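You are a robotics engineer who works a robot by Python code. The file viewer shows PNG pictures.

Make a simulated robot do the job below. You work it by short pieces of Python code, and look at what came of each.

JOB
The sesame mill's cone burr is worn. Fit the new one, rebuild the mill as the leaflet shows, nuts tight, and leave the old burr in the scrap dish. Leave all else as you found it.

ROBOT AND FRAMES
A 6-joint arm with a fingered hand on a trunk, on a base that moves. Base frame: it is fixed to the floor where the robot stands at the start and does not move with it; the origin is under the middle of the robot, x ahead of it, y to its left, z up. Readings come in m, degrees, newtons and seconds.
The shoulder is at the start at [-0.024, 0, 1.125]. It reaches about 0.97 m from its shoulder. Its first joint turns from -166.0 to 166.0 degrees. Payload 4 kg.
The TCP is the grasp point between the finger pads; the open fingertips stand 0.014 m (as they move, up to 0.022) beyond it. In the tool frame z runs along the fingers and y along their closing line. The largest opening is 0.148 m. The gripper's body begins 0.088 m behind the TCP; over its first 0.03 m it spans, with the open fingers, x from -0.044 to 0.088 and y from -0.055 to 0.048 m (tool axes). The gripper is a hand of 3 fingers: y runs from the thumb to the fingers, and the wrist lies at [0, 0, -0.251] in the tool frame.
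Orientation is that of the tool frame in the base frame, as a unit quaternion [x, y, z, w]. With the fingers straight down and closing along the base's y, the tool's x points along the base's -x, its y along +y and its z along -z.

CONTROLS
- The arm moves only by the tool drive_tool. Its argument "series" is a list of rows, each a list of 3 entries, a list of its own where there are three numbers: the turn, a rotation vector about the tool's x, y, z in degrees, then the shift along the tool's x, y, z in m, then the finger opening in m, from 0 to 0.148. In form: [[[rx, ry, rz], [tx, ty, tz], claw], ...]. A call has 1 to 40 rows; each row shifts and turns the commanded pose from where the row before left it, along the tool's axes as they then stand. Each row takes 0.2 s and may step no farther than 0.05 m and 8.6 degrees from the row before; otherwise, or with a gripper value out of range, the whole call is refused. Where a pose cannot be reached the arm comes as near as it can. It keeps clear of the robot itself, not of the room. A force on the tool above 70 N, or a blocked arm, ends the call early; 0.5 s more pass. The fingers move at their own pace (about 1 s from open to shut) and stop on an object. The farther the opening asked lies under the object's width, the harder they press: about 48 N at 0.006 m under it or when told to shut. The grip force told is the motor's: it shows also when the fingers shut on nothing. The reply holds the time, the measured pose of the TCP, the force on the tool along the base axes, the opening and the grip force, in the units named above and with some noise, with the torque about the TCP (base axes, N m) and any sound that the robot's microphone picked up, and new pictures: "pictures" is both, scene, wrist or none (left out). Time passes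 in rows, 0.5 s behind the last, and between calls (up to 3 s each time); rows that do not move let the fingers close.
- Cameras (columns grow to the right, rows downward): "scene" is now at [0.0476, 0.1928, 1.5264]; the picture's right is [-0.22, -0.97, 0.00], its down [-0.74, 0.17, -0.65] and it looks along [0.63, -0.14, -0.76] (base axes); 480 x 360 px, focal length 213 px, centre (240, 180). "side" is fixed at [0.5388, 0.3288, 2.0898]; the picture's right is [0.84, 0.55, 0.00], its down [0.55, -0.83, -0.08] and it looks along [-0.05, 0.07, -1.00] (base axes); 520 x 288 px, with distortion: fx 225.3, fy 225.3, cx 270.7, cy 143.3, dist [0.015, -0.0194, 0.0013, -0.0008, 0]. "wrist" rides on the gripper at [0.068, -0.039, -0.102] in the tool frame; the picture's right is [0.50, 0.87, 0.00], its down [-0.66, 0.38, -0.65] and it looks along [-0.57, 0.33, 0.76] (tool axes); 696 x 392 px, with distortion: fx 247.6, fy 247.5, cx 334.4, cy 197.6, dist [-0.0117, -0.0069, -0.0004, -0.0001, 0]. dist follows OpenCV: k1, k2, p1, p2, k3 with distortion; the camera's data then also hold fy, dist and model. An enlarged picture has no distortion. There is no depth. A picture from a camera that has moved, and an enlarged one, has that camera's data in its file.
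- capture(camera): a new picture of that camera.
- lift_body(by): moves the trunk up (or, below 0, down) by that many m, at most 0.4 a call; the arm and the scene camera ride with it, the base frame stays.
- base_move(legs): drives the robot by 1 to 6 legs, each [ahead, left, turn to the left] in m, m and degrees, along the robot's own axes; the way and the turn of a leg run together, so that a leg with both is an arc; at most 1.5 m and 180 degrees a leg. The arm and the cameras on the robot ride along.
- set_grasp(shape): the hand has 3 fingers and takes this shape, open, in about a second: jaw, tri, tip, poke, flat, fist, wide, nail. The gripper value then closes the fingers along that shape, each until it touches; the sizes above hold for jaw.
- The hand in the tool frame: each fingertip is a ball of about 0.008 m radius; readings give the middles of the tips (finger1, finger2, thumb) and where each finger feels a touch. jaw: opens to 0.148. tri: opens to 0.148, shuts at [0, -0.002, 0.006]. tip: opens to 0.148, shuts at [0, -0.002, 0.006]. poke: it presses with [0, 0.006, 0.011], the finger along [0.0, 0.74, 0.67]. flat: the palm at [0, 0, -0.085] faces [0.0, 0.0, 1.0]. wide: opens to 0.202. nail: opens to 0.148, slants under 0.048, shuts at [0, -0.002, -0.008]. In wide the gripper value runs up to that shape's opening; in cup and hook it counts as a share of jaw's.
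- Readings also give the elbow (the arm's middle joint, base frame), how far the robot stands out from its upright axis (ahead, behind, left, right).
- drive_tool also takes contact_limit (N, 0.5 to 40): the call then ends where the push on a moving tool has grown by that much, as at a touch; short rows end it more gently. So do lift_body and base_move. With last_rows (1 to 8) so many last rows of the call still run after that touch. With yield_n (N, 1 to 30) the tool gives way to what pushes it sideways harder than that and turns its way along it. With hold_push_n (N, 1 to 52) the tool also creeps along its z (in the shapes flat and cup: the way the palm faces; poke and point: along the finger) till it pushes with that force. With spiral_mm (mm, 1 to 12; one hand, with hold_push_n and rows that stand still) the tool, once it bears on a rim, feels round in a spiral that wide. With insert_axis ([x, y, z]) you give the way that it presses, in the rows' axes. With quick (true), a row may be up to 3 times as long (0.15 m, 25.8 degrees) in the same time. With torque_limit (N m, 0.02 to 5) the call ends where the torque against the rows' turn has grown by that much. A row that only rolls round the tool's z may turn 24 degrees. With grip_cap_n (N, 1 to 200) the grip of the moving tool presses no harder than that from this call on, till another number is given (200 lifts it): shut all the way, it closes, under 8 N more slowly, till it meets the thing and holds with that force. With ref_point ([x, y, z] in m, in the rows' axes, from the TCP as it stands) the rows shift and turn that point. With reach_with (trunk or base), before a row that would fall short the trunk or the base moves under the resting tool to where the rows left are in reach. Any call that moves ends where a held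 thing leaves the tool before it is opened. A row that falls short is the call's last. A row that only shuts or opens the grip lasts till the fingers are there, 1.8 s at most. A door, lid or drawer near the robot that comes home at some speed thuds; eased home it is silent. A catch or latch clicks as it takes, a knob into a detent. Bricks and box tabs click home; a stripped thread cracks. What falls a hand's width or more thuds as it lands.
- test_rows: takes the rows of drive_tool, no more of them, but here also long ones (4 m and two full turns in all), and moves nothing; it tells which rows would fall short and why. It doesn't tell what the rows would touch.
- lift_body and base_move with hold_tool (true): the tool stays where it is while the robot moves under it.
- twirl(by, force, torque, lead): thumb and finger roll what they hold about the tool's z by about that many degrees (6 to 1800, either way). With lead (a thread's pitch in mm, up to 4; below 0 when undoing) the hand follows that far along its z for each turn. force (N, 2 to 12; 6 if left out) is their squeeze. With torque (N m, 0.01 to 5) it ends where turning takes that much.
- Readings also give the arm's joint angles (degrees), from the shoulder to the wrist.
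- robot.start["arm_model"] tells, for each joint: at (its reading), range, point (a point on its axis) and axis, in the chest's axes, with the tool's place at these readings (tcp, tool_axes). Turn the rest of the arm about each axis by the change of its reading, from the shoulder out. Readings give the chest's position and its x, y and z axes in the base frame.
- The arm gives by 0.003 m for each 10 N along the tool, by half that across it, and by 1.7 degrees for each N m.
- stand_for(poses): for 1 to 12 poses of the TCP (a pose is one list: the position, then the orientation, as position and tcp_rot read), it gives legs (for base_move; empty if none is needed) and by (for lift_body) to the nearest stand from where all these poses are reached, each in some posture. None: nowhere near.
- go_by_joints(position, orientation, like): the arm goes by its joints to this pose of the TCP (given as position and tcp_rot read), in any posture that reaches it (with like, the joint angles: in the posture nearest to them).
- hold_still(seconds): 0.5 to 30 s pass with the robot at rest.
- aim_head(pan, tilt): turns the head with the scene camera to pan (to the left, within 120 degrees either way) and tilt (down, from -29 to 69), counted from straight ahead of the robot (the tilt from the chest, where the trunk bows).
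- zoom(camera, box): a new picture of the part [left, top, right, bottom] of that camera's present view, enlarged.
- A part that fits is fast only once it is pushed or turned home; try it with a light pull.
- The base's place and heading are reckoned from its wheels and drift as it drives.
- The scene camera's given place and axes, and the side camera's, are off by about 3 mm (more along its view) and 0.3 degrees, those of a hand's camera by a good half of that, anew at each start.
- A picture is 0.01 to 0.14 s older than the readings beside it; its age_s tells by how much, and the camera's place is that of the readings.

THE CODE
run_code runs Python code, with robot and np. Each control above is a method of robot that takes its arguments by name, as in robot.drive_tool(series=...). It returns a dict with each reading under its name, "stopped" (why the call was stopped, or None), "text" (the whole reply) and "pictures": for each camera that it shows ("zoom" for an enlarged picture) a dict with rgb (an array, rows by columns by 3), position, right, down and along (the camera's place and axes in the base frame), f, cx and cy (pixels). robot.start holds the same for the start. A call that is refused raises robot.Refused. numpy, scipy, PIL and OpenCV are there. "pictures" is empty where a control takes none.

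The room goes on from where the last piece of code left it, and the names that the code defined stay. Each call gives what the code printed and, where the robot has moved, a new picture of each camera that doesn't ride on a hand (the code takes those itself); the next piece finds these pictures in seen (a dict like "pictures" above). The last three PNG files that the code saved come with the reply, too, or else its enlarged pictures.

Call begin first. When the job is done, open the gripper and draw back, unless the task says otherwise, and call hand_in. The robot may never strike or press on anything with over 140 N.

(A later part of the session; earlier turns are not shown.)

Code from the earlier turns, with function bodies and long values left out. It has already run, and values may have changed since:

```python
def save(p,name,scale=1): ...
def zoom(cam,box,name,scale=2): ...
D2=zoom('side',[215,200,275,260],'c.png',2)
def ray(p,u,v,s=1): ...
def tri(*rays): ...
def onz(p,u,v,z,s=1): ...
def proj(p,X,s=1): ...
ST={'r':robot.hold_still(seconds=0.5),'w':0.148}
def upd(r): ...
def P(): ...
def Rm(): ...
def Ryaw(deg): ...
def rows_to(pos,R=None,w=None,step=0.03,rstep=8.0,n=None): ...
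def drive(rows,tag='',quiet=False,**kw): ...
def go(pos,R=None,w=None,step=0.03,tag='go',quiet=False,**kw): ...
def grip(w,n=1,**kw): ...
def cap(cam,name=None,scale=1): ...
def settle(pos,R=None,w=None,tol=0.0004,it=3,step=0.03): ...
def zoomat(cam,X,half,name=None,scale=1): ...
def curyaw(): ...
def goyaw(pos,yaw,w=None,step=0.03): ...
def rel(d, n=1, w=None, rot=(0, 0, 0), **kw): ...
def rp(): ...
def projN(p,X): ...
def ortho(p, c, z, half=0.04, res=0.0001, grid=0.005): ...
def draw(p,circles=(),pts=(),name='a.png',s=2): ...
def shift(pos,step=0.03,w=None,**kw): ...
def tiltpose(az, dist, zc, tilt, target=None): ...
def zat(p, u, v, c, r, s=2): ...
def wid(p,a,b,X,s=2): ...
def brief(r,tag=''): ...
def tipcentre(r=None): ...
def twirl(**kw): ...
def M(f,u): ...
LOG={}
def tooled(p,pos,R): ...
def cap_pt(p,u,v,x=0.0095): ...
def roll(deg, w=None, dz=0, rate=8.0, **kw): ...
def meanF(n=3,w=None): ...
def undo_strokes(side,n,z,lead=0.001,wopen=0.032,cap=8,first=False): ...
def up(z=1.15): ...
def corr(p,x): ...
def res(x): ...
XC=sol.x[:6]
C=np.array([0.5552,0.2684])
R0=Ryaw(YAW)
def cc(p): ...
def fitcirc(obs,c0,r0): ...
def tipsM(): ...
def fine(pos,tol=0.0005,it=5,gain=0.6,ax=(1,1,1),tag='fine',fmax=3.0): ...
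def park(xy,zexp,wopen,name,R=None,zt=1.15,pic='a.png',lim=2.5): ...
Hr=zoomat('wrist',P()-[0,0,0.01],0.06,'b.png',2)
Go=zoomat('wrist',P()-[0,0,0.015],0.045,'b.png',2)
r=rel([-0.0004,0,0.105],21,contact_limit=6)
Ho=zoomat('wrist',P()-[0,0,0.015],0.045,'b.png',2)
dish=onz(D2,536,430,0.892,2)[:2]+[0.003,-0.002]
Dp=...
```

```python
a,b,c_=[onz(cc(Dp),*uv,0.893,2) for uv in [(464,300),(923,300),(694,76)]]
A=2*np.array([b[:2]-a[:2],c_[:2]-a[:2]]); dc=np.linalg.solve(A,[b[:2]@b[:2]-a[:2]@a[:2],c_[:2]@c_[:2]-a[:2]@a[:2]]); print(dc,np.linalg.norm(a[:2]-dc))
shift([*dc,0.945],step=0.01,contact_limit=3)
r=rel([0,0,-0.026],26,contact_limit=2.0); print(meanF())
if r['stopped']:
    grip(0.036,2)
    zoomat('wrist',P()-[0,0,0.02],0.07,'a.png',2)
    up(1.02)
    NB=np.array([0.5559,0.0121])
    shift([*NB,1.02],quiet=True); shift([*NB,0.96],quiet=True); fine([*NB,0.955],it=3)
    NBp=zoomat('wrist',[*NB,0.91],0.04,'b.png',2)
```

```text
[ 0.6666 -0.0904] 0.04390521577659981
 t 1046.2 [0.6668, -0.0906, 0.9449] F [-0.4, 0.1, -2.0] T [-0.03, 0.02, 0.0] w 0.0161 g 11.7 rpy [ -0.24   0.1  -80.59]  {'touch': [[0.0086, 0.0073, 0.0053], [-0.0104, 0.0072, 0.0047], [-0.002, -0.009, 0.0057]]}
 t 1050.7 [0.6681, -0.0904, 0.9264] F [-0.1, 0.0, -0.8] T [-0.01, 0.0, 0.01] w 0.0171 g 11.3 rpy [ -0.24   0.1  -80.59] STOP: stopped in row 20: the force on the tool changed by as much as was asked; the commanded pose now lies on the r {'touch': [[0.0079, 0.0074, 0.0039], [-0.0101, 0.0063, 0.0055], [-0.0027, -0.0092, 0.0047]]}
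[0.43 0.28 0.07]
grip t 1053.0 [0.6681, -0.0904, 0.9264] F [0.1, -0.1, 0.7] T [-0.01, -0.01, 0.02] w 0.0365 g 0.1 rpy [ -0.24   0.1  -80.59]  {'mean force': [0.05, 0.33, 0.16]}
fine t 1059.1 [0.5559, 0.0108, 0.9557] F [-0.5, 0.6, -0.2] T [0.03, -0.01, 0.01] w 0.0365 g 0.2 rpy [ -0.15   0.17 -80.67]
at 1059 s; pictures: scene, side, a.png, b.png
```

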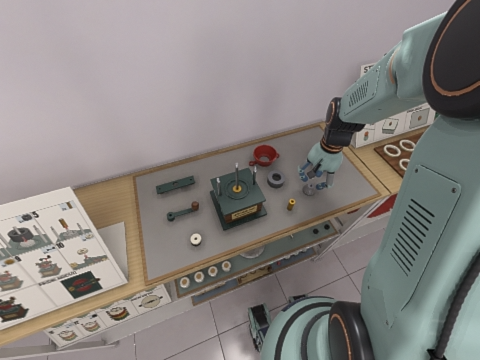

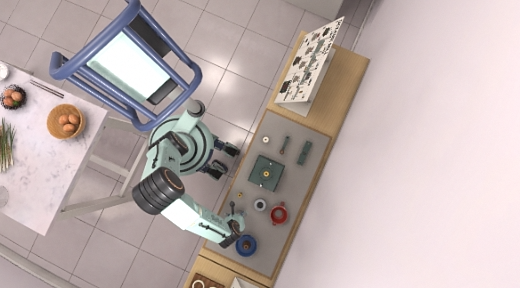

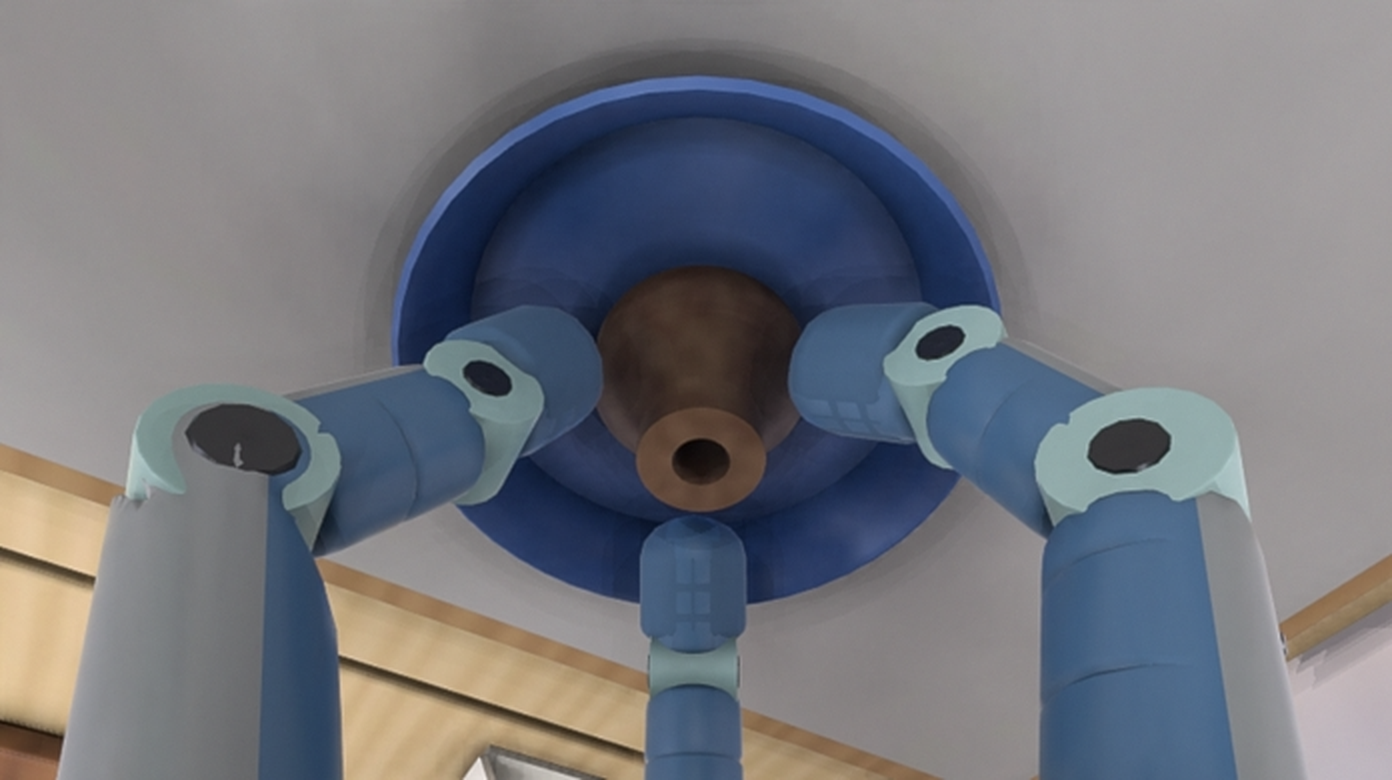

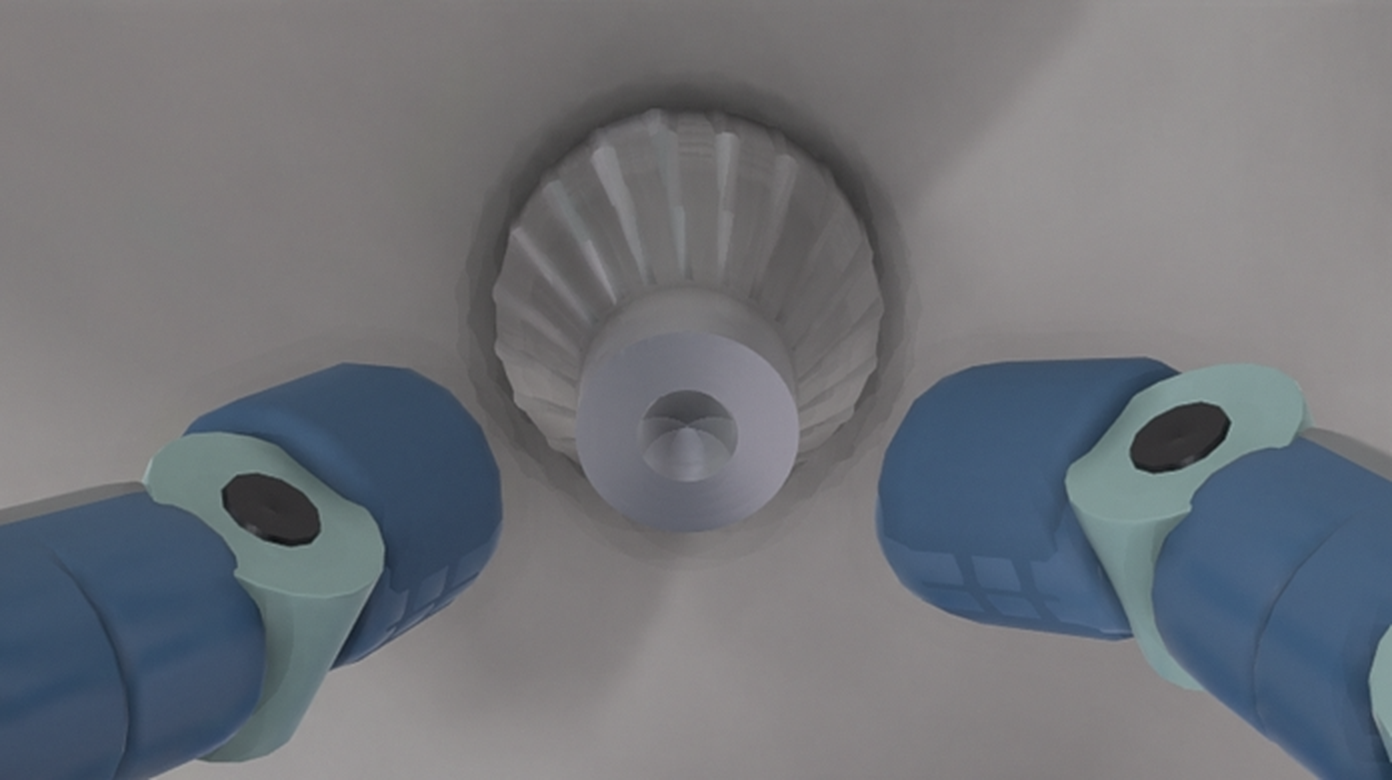

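```python
def circ3(p,pts,z):
    X=np.array([onz(cc(p),*uv,z,2)[:2] for uv in pts])
    A=np.c_[2*X,np.ones(len(X))]; s=np.linalg.lstsq(A,(X**2).sum(1),rcond=None)[0]
    return s[:2],np.sqrt(s[2]+s[:2]@s[:2])
print('base',circ3(NBp,[(494,300),(884,300),(690,110),(545,178),(835,175),(520,410),(855,415)],0.893))
for z in(0.919,0.922,0.925): print(z,circ3(NBp,[(576,430),(800,430),(688,331),(688,532)],z))
NB=circ3(NBp,[(576,430),(800,430),(688,331),(688,532)],0.922)[0]
shift([*NB,0.935],step=0.007,contact_limit=3); fine([*NB,0.932],it=3,tag=None)
shift([*NB,0.924],step=0.003,contact_limit=3); fine([*NB,0.9238],it=5)
r=grip(0.0,3,grip_cap_n=5); print(tipcentre())
r=grip(0.0,2,grip_cap_n=12); print(tipcentre())
Gn=zoomat('wrist',P()-[0,0,0.015],0.045,'a.png',2)
r=rel([0,0,0.03],6); print(tipcentre(),meanF())
Gn2=zoomat('wrist',P()-[0,0,0.015],0.045,'b.png',2)
```

```text
base (array([0.5553, 0.0137]), np.float64(0.022055835295209044))
0.919 (array([0.5552, 0.0135]), np.float64(0.01100537535405803))
0.922 (array([0.5542, 0.0148]), np.float64(0.010769441992210936))
0.925 (array([0.5531, 0.0161]), np.float64(0.010533508630357236))
 t 1060.4 [0.5539, 0.0148, 0.9333] F [-0.8, 0.7, 0.3] T [0.0, 0.01, 0.0] w 0.0365 g 0.0 rpy [ -0.15   0.17 -80.67]  
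 t 1062.6 [0.5541, 0.0147, 0.9234] F [-0.6, 0.5, 0.0] T [-0.02, 0.0, -0.03] w 0.0365 g 0.1 rpy [ -0.15   0.17 -80.67]  
fine t 1062.6 [0.5541, 0.0147, 0.9234] F [-0.6, 0.5, 0.0] T [-0.02, 0.0, -0.03] w 0.0365 g 0.1 rpy [ -0.15   0.17 -80.67]  
grip t 1064.4 [0.5539, 0.0146, 0.9238] F [-0.8, 0.7, 0.2] T [-0.02, 0.03, 0.01] w 0.015 g 3.3 rpy [ -0.15   0.17 -80.67]  {'mean force': [-0.69, -0.12, 0.17], 'touch': [[0.0083, 0.0061, 0.0059], [-0.0093, 0.0067, 0.0062], [-0.0011, -0.0098, 0.0055]]}
(array([-0.001 ,  0.0003,  0.0059]), np.float64(0.016295148105032117), array([0.5543, 0.0137, 0.9179]))
grip t 1064.9 [0.5541, 0.0147, 0.9235] F [0.0, -0.1, -0.3] T [-0.04, 0.02, -0.03] w 0.0157 g 8.8 rpy [ -0.15   0.17 -80.67]  {'mean force': [-0.99, -0.05, -0.34], 'touch': [[0.008, 0.0059, 0.0048], [-0.0089, 0.006, 0.0059], [-0.0002, -0.0097, 0.0059]]}
(array([-0.001 ,  0.0009,  0.0059]), np.float64(0.015991601807164683), array([0.5552, 0.0139, 0.9176]))
 t 1066.4 [0.5525, 0.0128, 0.9533] F [0.6, 0.0, -2.3] T [0.02, 0.0, -0.01] w 0.0158 g 12.8 rpy [ -0.15   0.17 -80.67]  {'touch': [[0.0078, 0.0062, 0.0052], [-0.0102, 0.0061, 0.0059], [-0.0023, -0.0104, 0.0056]]}
(array([-0.0017,  0.0005,  0.0059]), np.float64(0.015622749924226022), array([0.5532, 0.0113, 0.9474])) [-0.03  0.09 -1.92]
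at 1067 s; pictures: scene, side, a.png, b.png
```

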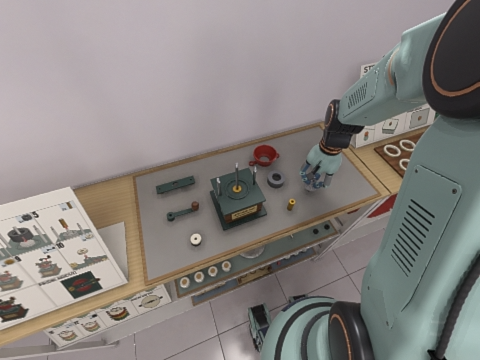

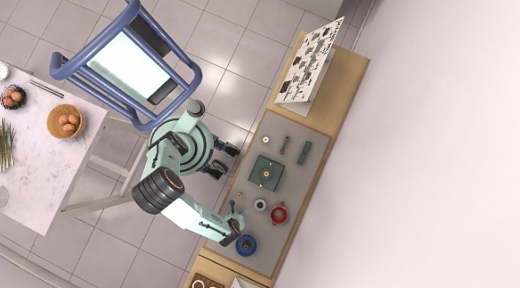

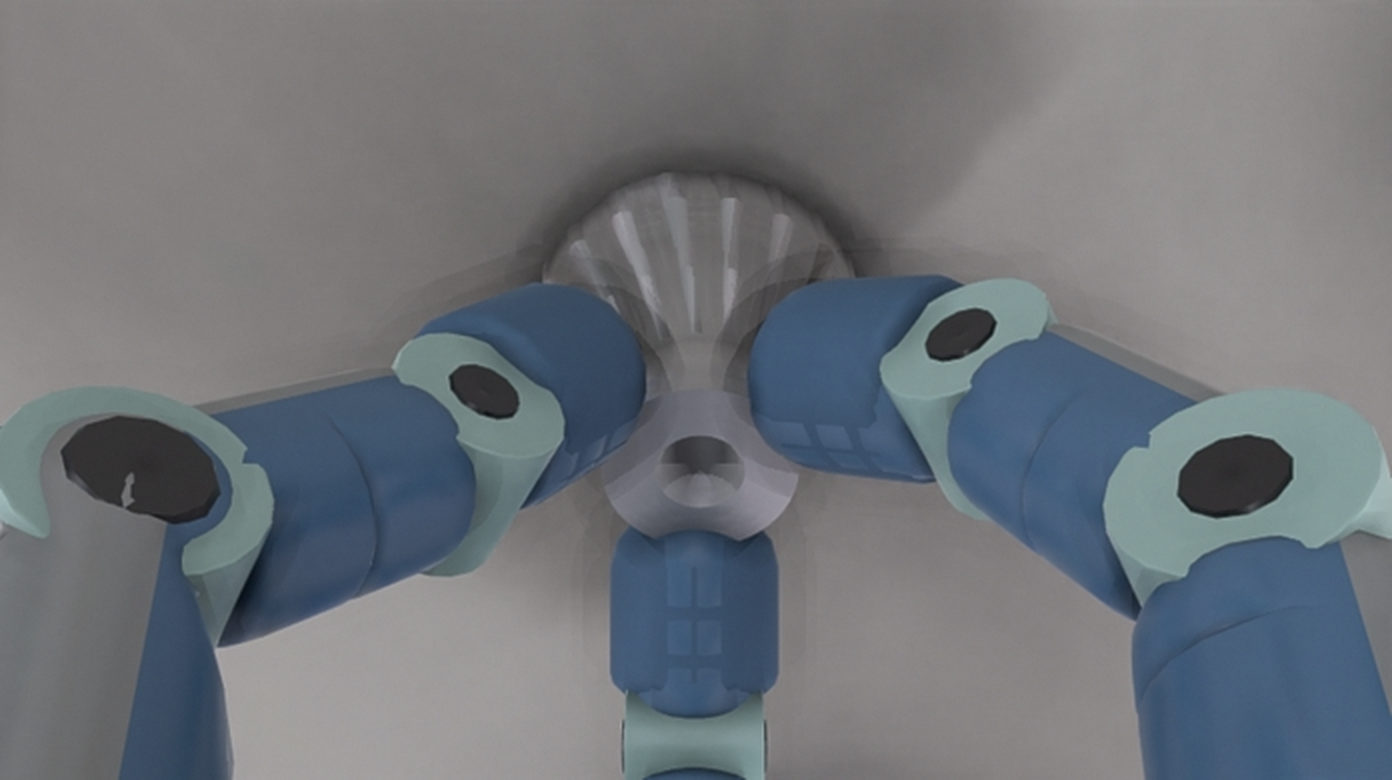

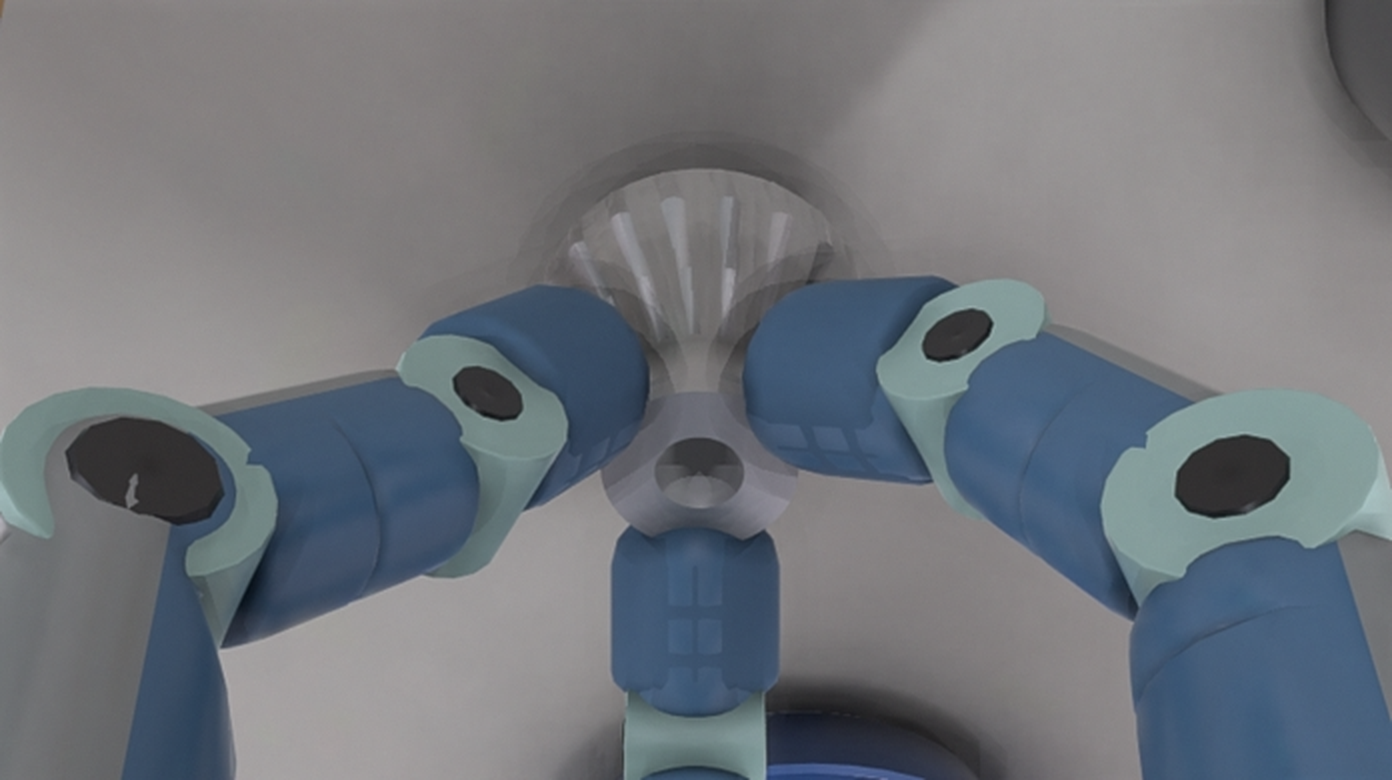

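```python
def inhand(p,uv,zt):
    q=corr(tooled(p,0,0),XC); o,d=ray(q,*uv,2); return o+d*(zt-o[2])/d[2]
print('old on spindle',inhand(Go,(702,466),0.0021),'old free',inhand(Ho,(702,474),0.0021),'new',inhand(Gn2,(700,472),0.0018))
print('base old',inhand(Go,(700,161),0.0335),inhand(Ho,(702,168),0.0335),inhand(Gn2,(700,169),0.0335))
shift([*P()[:2],1.16],step=0.025,quiet=True)
shift([*C,1.16],step=0.025,quiet=True)
off=Rm().apply(inhand(Gn2,(700,472),0.0018))[:2]; print(off)
TB=C-off
fine([*TB,1.14],it=7)
I1=zoomat('wrist',P()-[0,0,0.03],0.045,'a.png',2)
I2=zoomat('scene',[*C,1.105],0.04,'b.png',2)
```

```text
old on spindle [0.0004 0.0007 0.0021] old free [-0.0005  0.0013  0.0021] new [-0.0001  0.0011  0.0018]
base old [ 0.0186 -0.0099  0.0335] [ 0.0179 -0.0092  0.0335] [ 0.0179 -0.0091  0.0335]
[0.0011 0.0001]
fine t 1076.7 [0.5539, 0.2671, 1.1394] F [0.9, -0.5, -1.6] T [-0.03, 0.04, 0.0] w 0.0158 g 12.5 rpy [ -0.15   0.17 -80.67]  {'touch': [[0.0083, 0.0062, 0.0053], [-0.0103, 0.0069, 0.006], [-0.0015, -0.0094, 0.0062]]}
at 1077 s; pictures: scene, side, a.png, b.png
```

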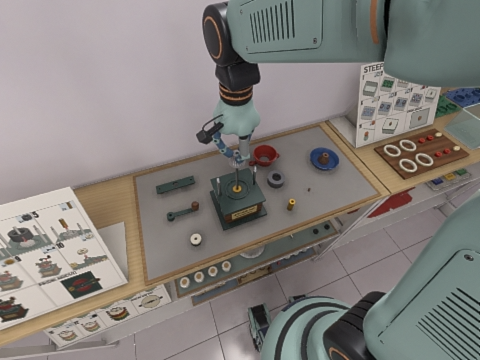

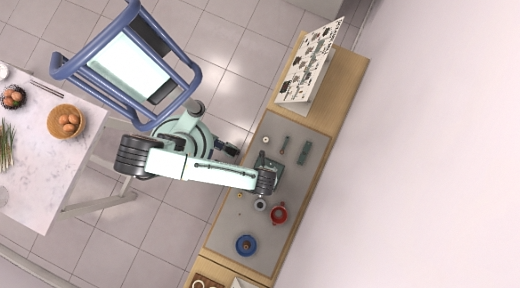

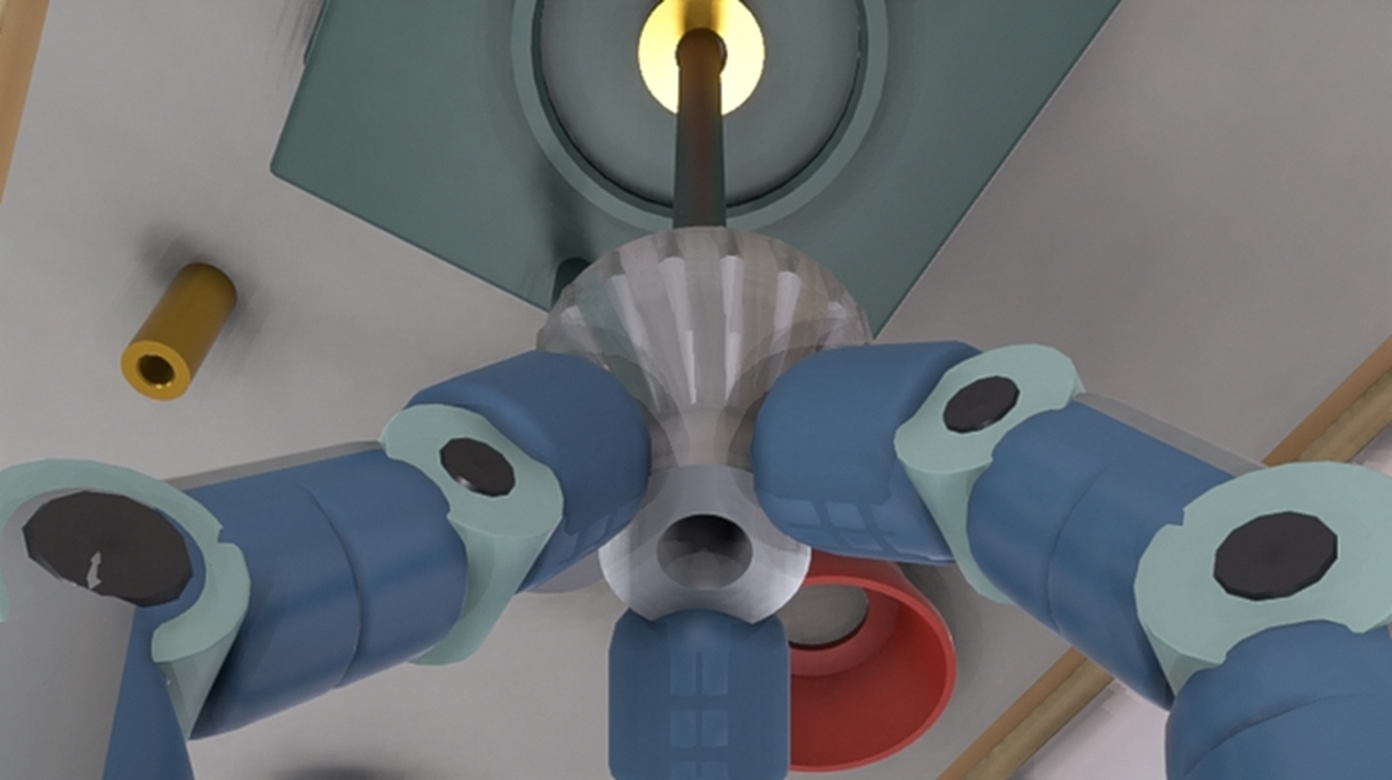

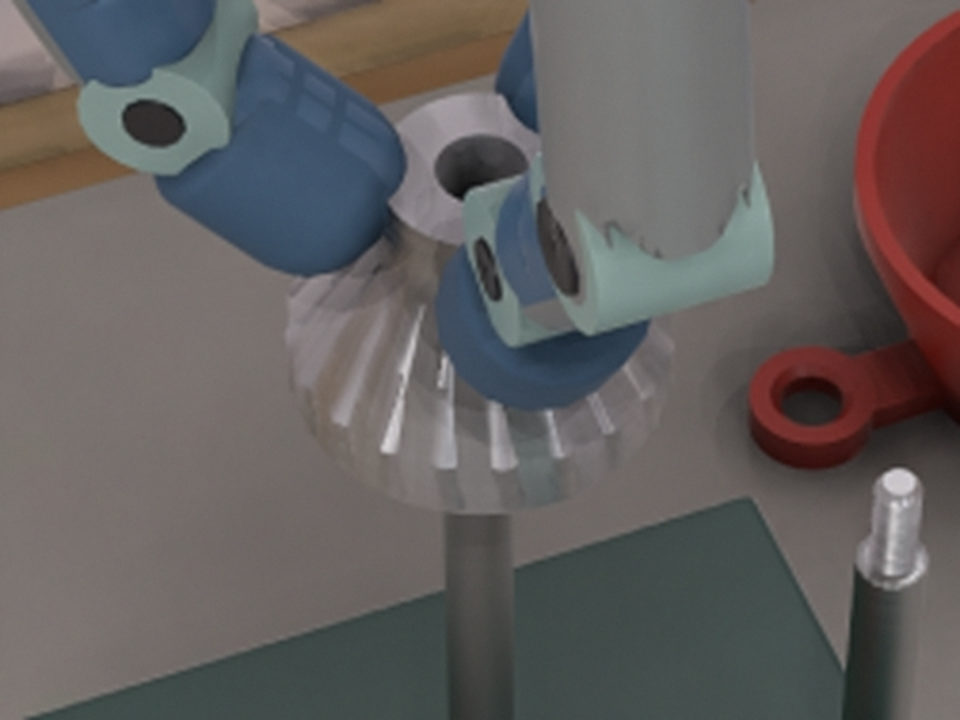

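```python
zoomat('scene',[*NB,0.89],0.04,'c.png',1.5)
rel([0.0003,0.0005,0],quiet=True)
r=rel([0,0,-0.02],16,contact_limit=3); print(meanF())
zoomat('wrist',P()-[0,0,0.03],0.045,'a.png',2)
```

```text
t 1079.3 [0.5553, 0.268, 1.1337] F [0.1, 0.6, 1.6] T [0.01, 0.02, -0.05] w 0.0155 g 11.8 rpy [ -0.15   0.17 -80.67] STOP: stopped in row 7: the force on the tool changed by as much as was asked; the commanded pose now lies on the ro {'touch': [[0.0078, 0.0061, 0.0048], [-0.0098, 0.0071, 0.0051], [-0.0021, -0.0095, 0.0065]]}
[0.48 0.18 0.51]
at 1080 s; pictures: scene, side, c.png, a.png
```

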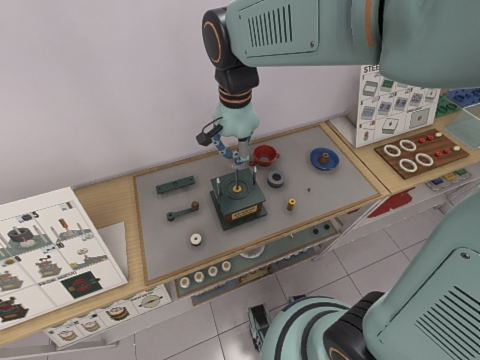

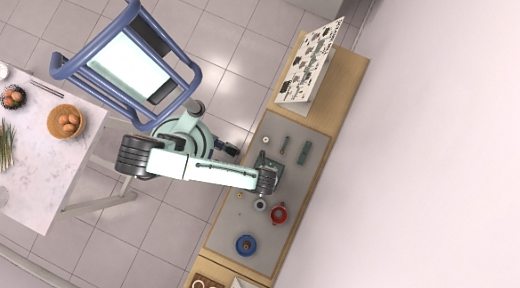

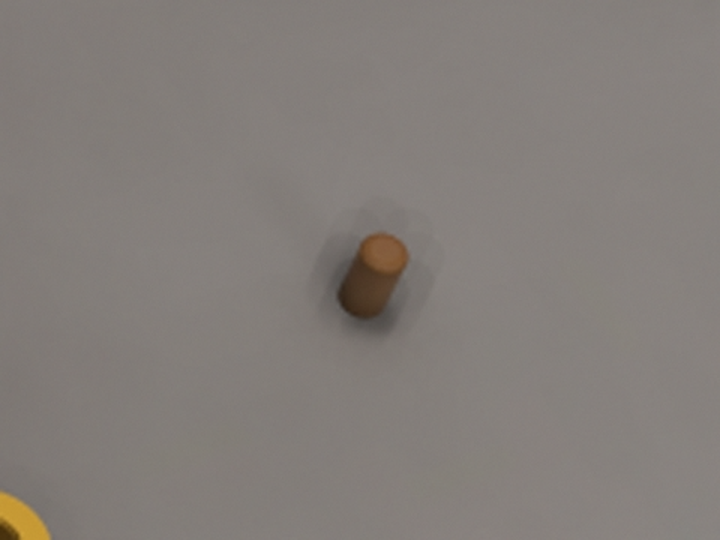

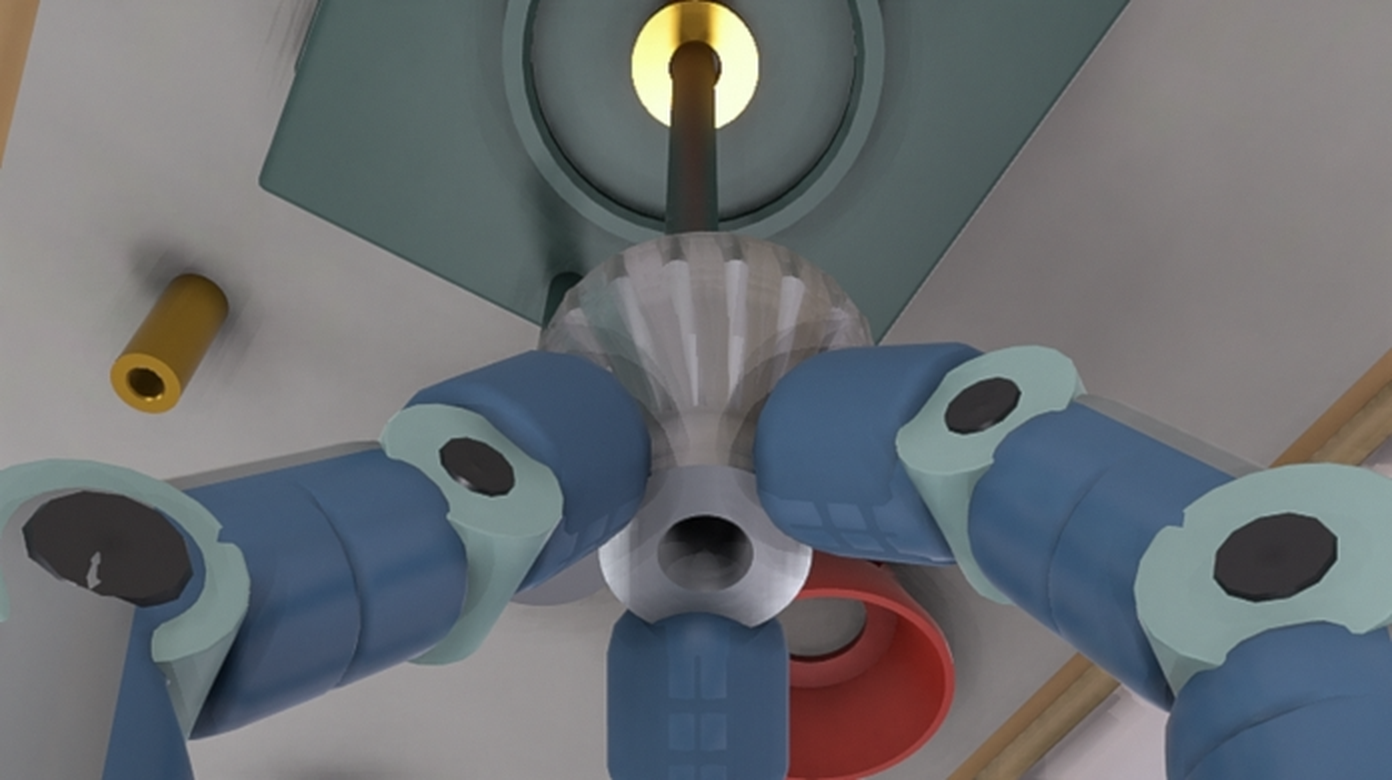

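```python
rel([0,0,0.002],quiet=True)
fine([0.5537,0.2674,1.1355],it=6,tol=0.0004,ax=(1,1,0))
zoomat('wrist',P()-[0,0,0.03],0.045,'a.png',2)
r=rel([0,0,-0.014],14,contact_limit=3); print(meanF())
zoomat('wrist',P()-[0,0,0.03],0.045,'b.png',2)
```

```text
fine t 1085.3 [0.5538, 0.2677, 1.1351] F [0.6, 0.1, -1.7] T [-0.06, -0.03, 0.03] w 0.0159 g 11.4 rpy [ -0.15   0.17 -80.67]  {'touch': [[0.0079, 0.0066, 0.0042], [-0.0098, 0.0062, 0.0042], [-0.0024, -0.0091, 0.0059]]}
 t 1086.8 [0.5538, 0.2684, 1.133] F [1.1, -1.3, -1.4] T [0.01, 0.0, 0.03] w 0.016 g 12.2 rpy [ -0.15   0.17 -80.67] STOP: stopped in row 5: the force on the tool changed by as much as was asked; the commanded pose now lies on the ro {'touch': [[0.0079, 0.006, 0.0046], [-0.0099, 0.006, 0.0047], [-0.0017, -0.0084, 0.006]]}
[-0.17 -0.06 -1.59]
at 1088 s; pictures: scene, side, a.png, b.png
```

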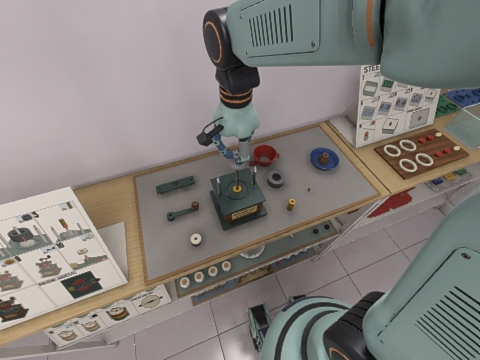

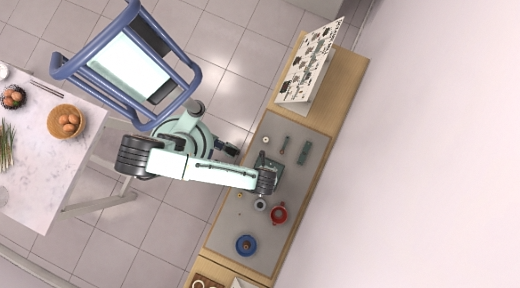

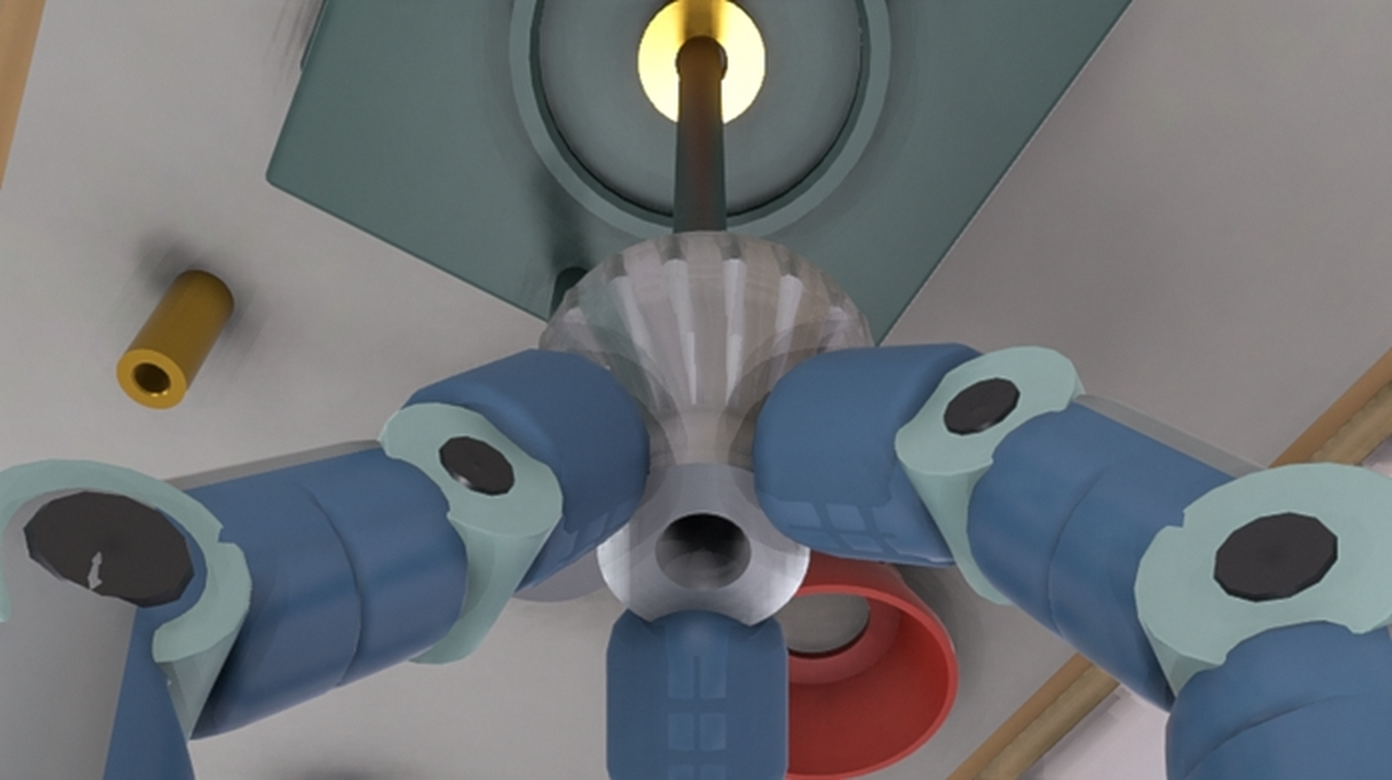

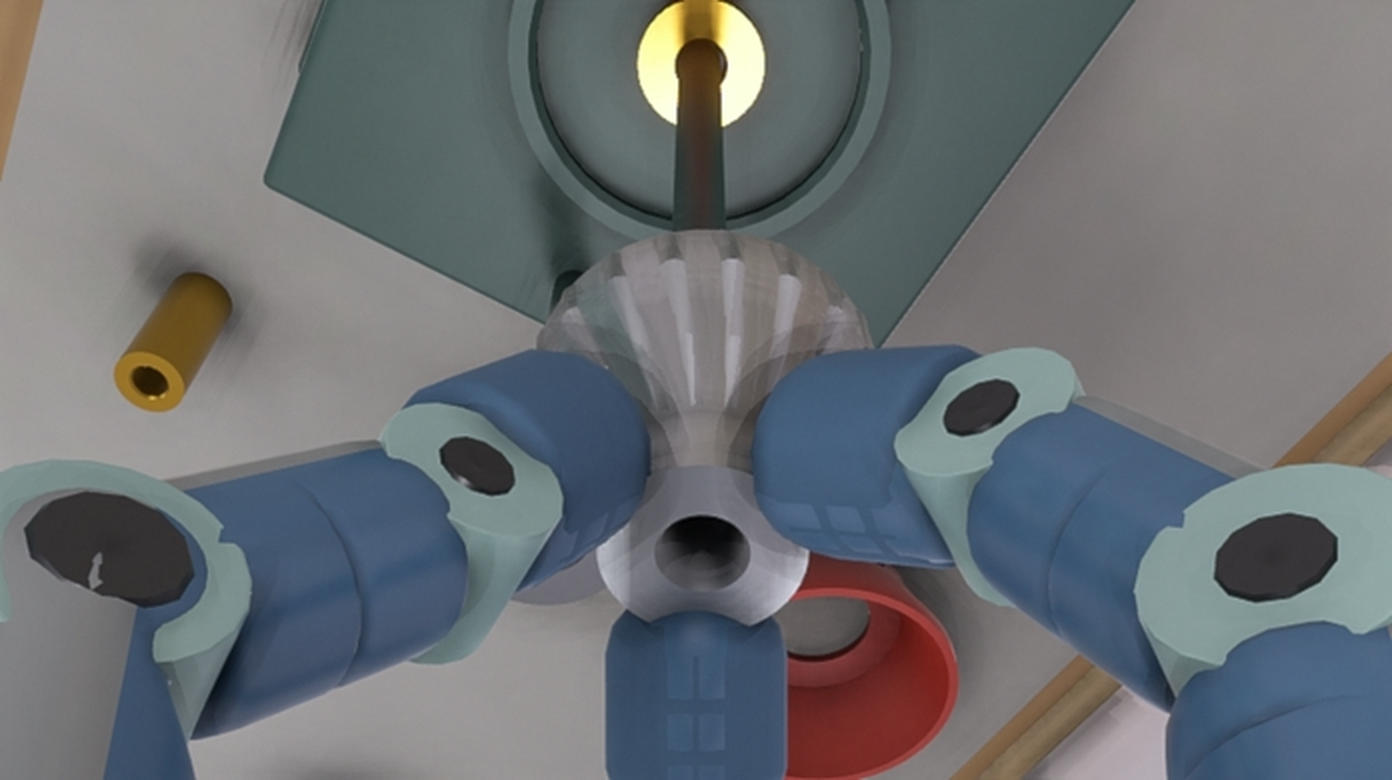

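```python
for i in range(4):
    r=rel([0,0,-0.0012],1); 
    if r['contact_force'][2]>3: break
print(meanF())
zoomat('wrist',P()-[0,0,0.03],0.045,'b.png',2)
```

```text
t 1088.6 [0.5532, 0.2679, 1.1327] F [-0.3, 1.4, -0.7] T [0.04, 0.02, 0.0] w 0.0162 g 11.7 rpy [ -0.15   0.17 -80.67]  {'touch': [[0.0081, 0.0057, 0.0056], [-0.0104, 0.007, 0.0051], [-0.0024, -0.0081, 0.0059]]}
 t 1089.3 [0.5545, 0.2688, 1.1308] F [-0.4, 0.3, -1.8] T [0.0, 0.02, 0.0] w 0.0157 g 12.3 rpy [ -0.31   0.19 -80.67]  {'touch': [[0.0075, 0.0063, 0.005], [-0.0109, 0.0074, 0.005], [-0.0027, -0.009, 0.006]]}
 t 1090.0 [0.5533, 0.2681, 1.1307] F [-1.0, 0.4, -0.9] T [0.05, 0.01, 0.02] w 0.0158 g 11.9 rpy [ -0.3    0.35 -80.67]  {'touch': [[0.0083, 0.0067, 0.0049], [-0.0098, 0.0065, 0.0048], [-0.0013, -0.0086, 0.0053]]}
 t 1090.7 [0.5536, 0.2676, 1.129] F [-1.2, 0.3, -1.6] T [0.01, 0.06, -0.01] w 0.0157 g 11.4 rpy [ -0.3    0.35 -80.67]  {'touch': [[0.0082, 0.0058, 0.0052], [-0.0103, 0.0077, 0.0053], [-0.0025, -0.009, 0.0056]]}
[-1.36  0.66 -1.35]
at 1092 s; pictures: scene, side, b.png
```

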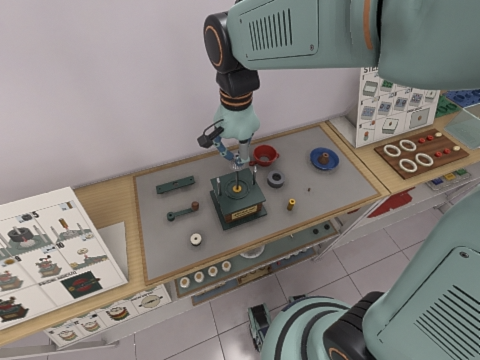

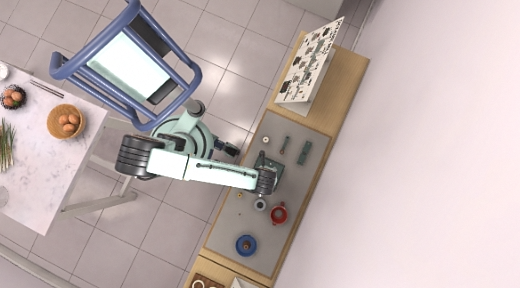

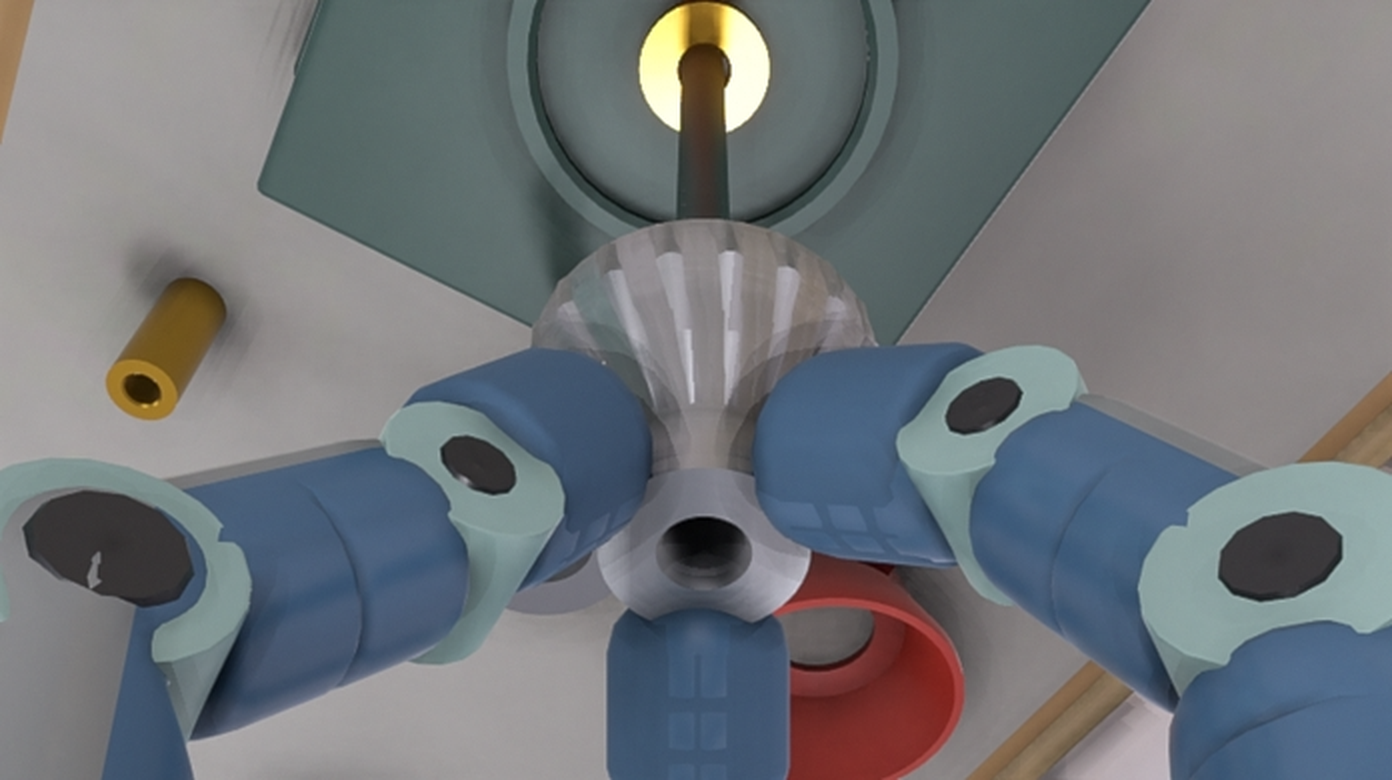

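```python
def slide(zend,wt=0.0,step=0.003,fz=4.5,gain=0.0003,maxn=80,verbose=True):
    f=meanF()
    for i in range(maxn):
        rem=P()[2]-zend
        if rem<0.0006: print('reached',P()); return False
        lat=np.clip(f[:2]*gain*(np.linalg.norm(f[:2])>0.8),-0.001,0.001)
        r=drive([[[0,0,0],Rm().inv().apply([*lat,-min(step,rem)]).tolist(),float(ST['w'])]]+[[[0,0,0],[0,0,0],float(ST['w'])]]*3,quiet=True)
        f=np.array(r.get('mean force',r['contact_force']))
        if verbose: print(r['position'],f,r.get('sound',''))
        if r['stopped'] or f[2]+wt>fz: print('contact',P(),f); return True
c=slide(1.09,wt=1.8,step=0.0025)
zoomat('wrist',P()-[0,0,0.02],0.045,'a.png',2)
```

```text
[0.5522, 0.2679, 1.1273] [-1.13  0.76 -1.12] 
[0.5526, 0.2676, 1.1244] [-0.8   0.33 -1.24] 
[0.5526, 0.2684, 1.1217] [-0.89  0.12 -1.36] 
[0.5538, 0.2682, 1.1181] [-0.39  0.15 -1.45] 
[0.5524, 0.2691, 1.1156] [-0.55  0.17 -1.39] 
[0.5522, 0.2683, 1.1144] [-1.32  1.01 -1.67] 
[0.5533, 0.2693, 1.1109] [-0.97  0.16 -1.45] 
[0.5528, 0.2695, 1.1079] [-0.17  0.16 -1.78] 
[0.5527, 0.2677, 1.1075] [-0.21  0.19 -1.54] 
[0.553, 0.2684, 1.1038] [-0.49  0.68 -1.5 ] 
[0.5525, 0.2678, 1.1003] [ 0.42  0.02 -1.65] 
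[0.5517, 0.2696, 1.0973] [ 0.24 -0.16 -1.96] 
[0.5516, 0.2685, 1.0955] [ 0.13  0.45 -1.91] 
[0.5513, 0.2686, 1.0939] [ 0.39  0.44 -1.66] 
[0.5517, 0.2681, 1.0916] [ 1.15  0.3  -1.13] 
[0.5521, 0.2687, 1.09] [ 0.44  0.2  -1.7 ] 
reached [0.5521 0.2687 1.09  ]
at 1114 s; pictures: scene, side, a.png
```

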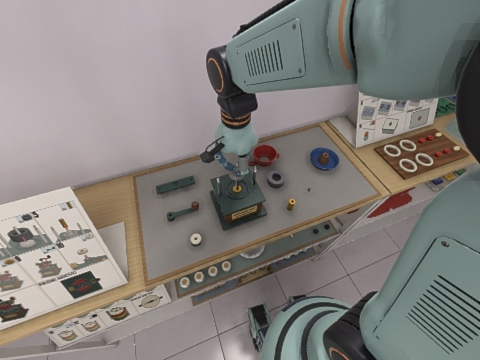

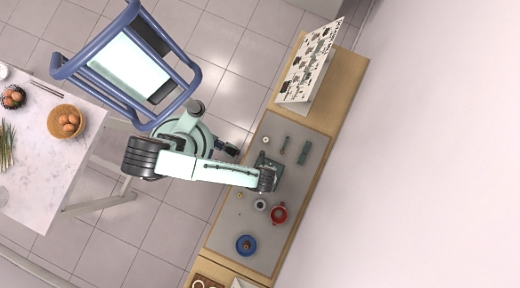

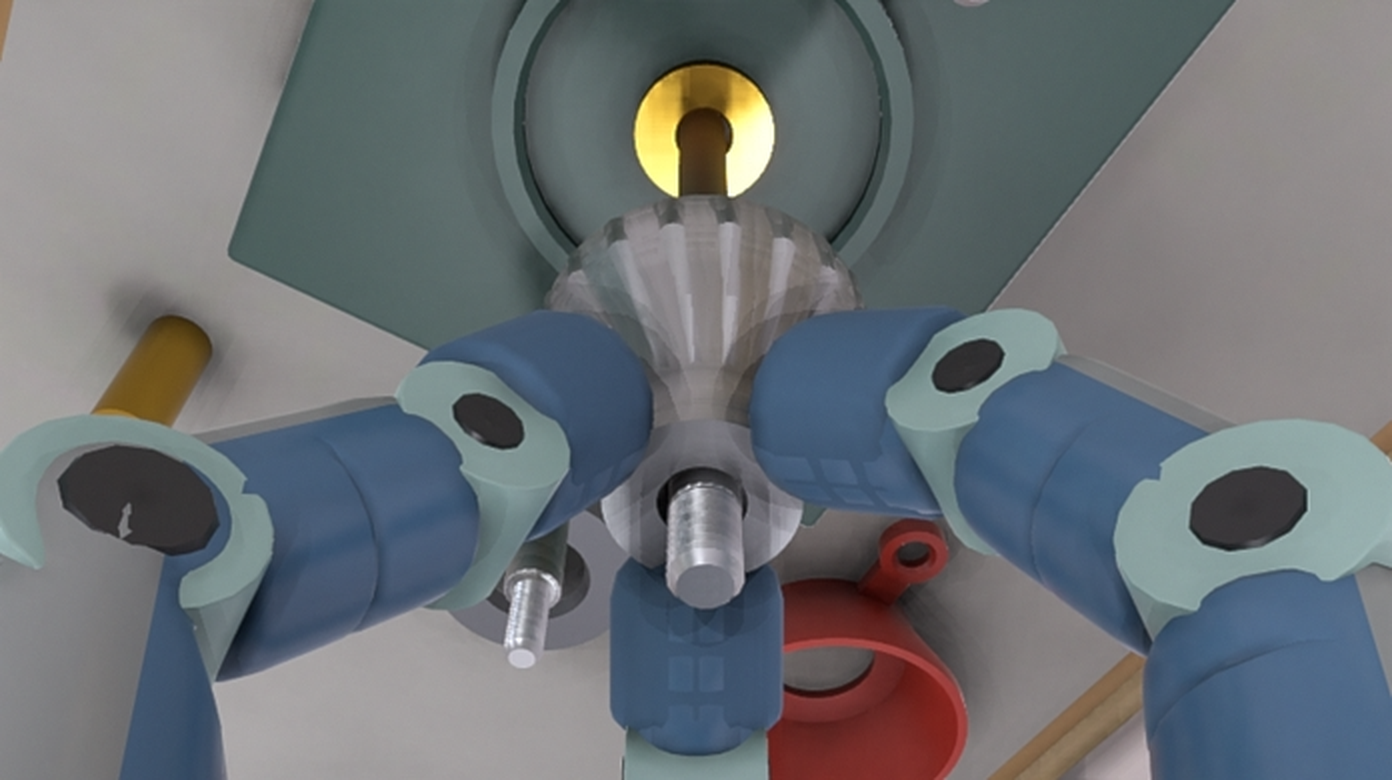

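```python
c=slide(1.024,wt=1.8,step=0.008,verbose=False)
c=slide(1.008,wt=1.8,step=0.002,fz=3)
print(tipcentre())
grip(0.036,2)
Ng=zoomat('wrist',P()-[0,0,0.015],0.045,'a.png',2)
shift([*P()[:2],1.03],step=0.005,quiet=True); shift([*C,1.13],step=0.02,quiet=True); fine([*C,1.13],it=3)
Ng2=zoomat('wrist',[*C,1.05],0.06,'b.png',2)
zoomat('scene',[*C,1.0],0.05,'c.png',2)
```

```text
reached [0.552  0.2686 1.0245]
[0.552, 0.2681, 1.0217] [-0.25  0.12 -1.54] 
[0.5526, 0.2681, 1.0204] [ 0.07 -0.13 -1.58] 
[0.552, 0.2687, 1.0182] [-0.09 -0.14 -1.86] 
[0.5514, 0.2689, 1.017] [ 0.05  0.22 -0.72] 
[0.553, 0.2695, 1.0157] [0.17 0.59 2.42] 
contact [0.553  0.2695 1.0157] [0.17 0.59 2.42]
(array([-0.0013,  0.0018,  0.0053]), np.float64(0.015761555800895985), array([0.555 , 0.2686, 1.0104]))
grip t 1136.3 [0.553, 0.2695, 1.0159] F [0.3, 0.5, 0.1] T [-0.01, 0.0, 0.03] w 0.0361 g 0.0 rpy [ -0.15   0.17 -80.67]  {'mean force': [-0.16, 0.35, 0.47]}
fine t 1140.2 [0.5547, 0.2683, 1.129] F [-0.7, 0.1, 0.3] T [0.04, -0.02, -0.04] w 0.0357 g 0.1 rpy [ -0.15   0.17 -80.67]
at 1140 s; pictures: scene, side, a.png, b.png, c.png
```

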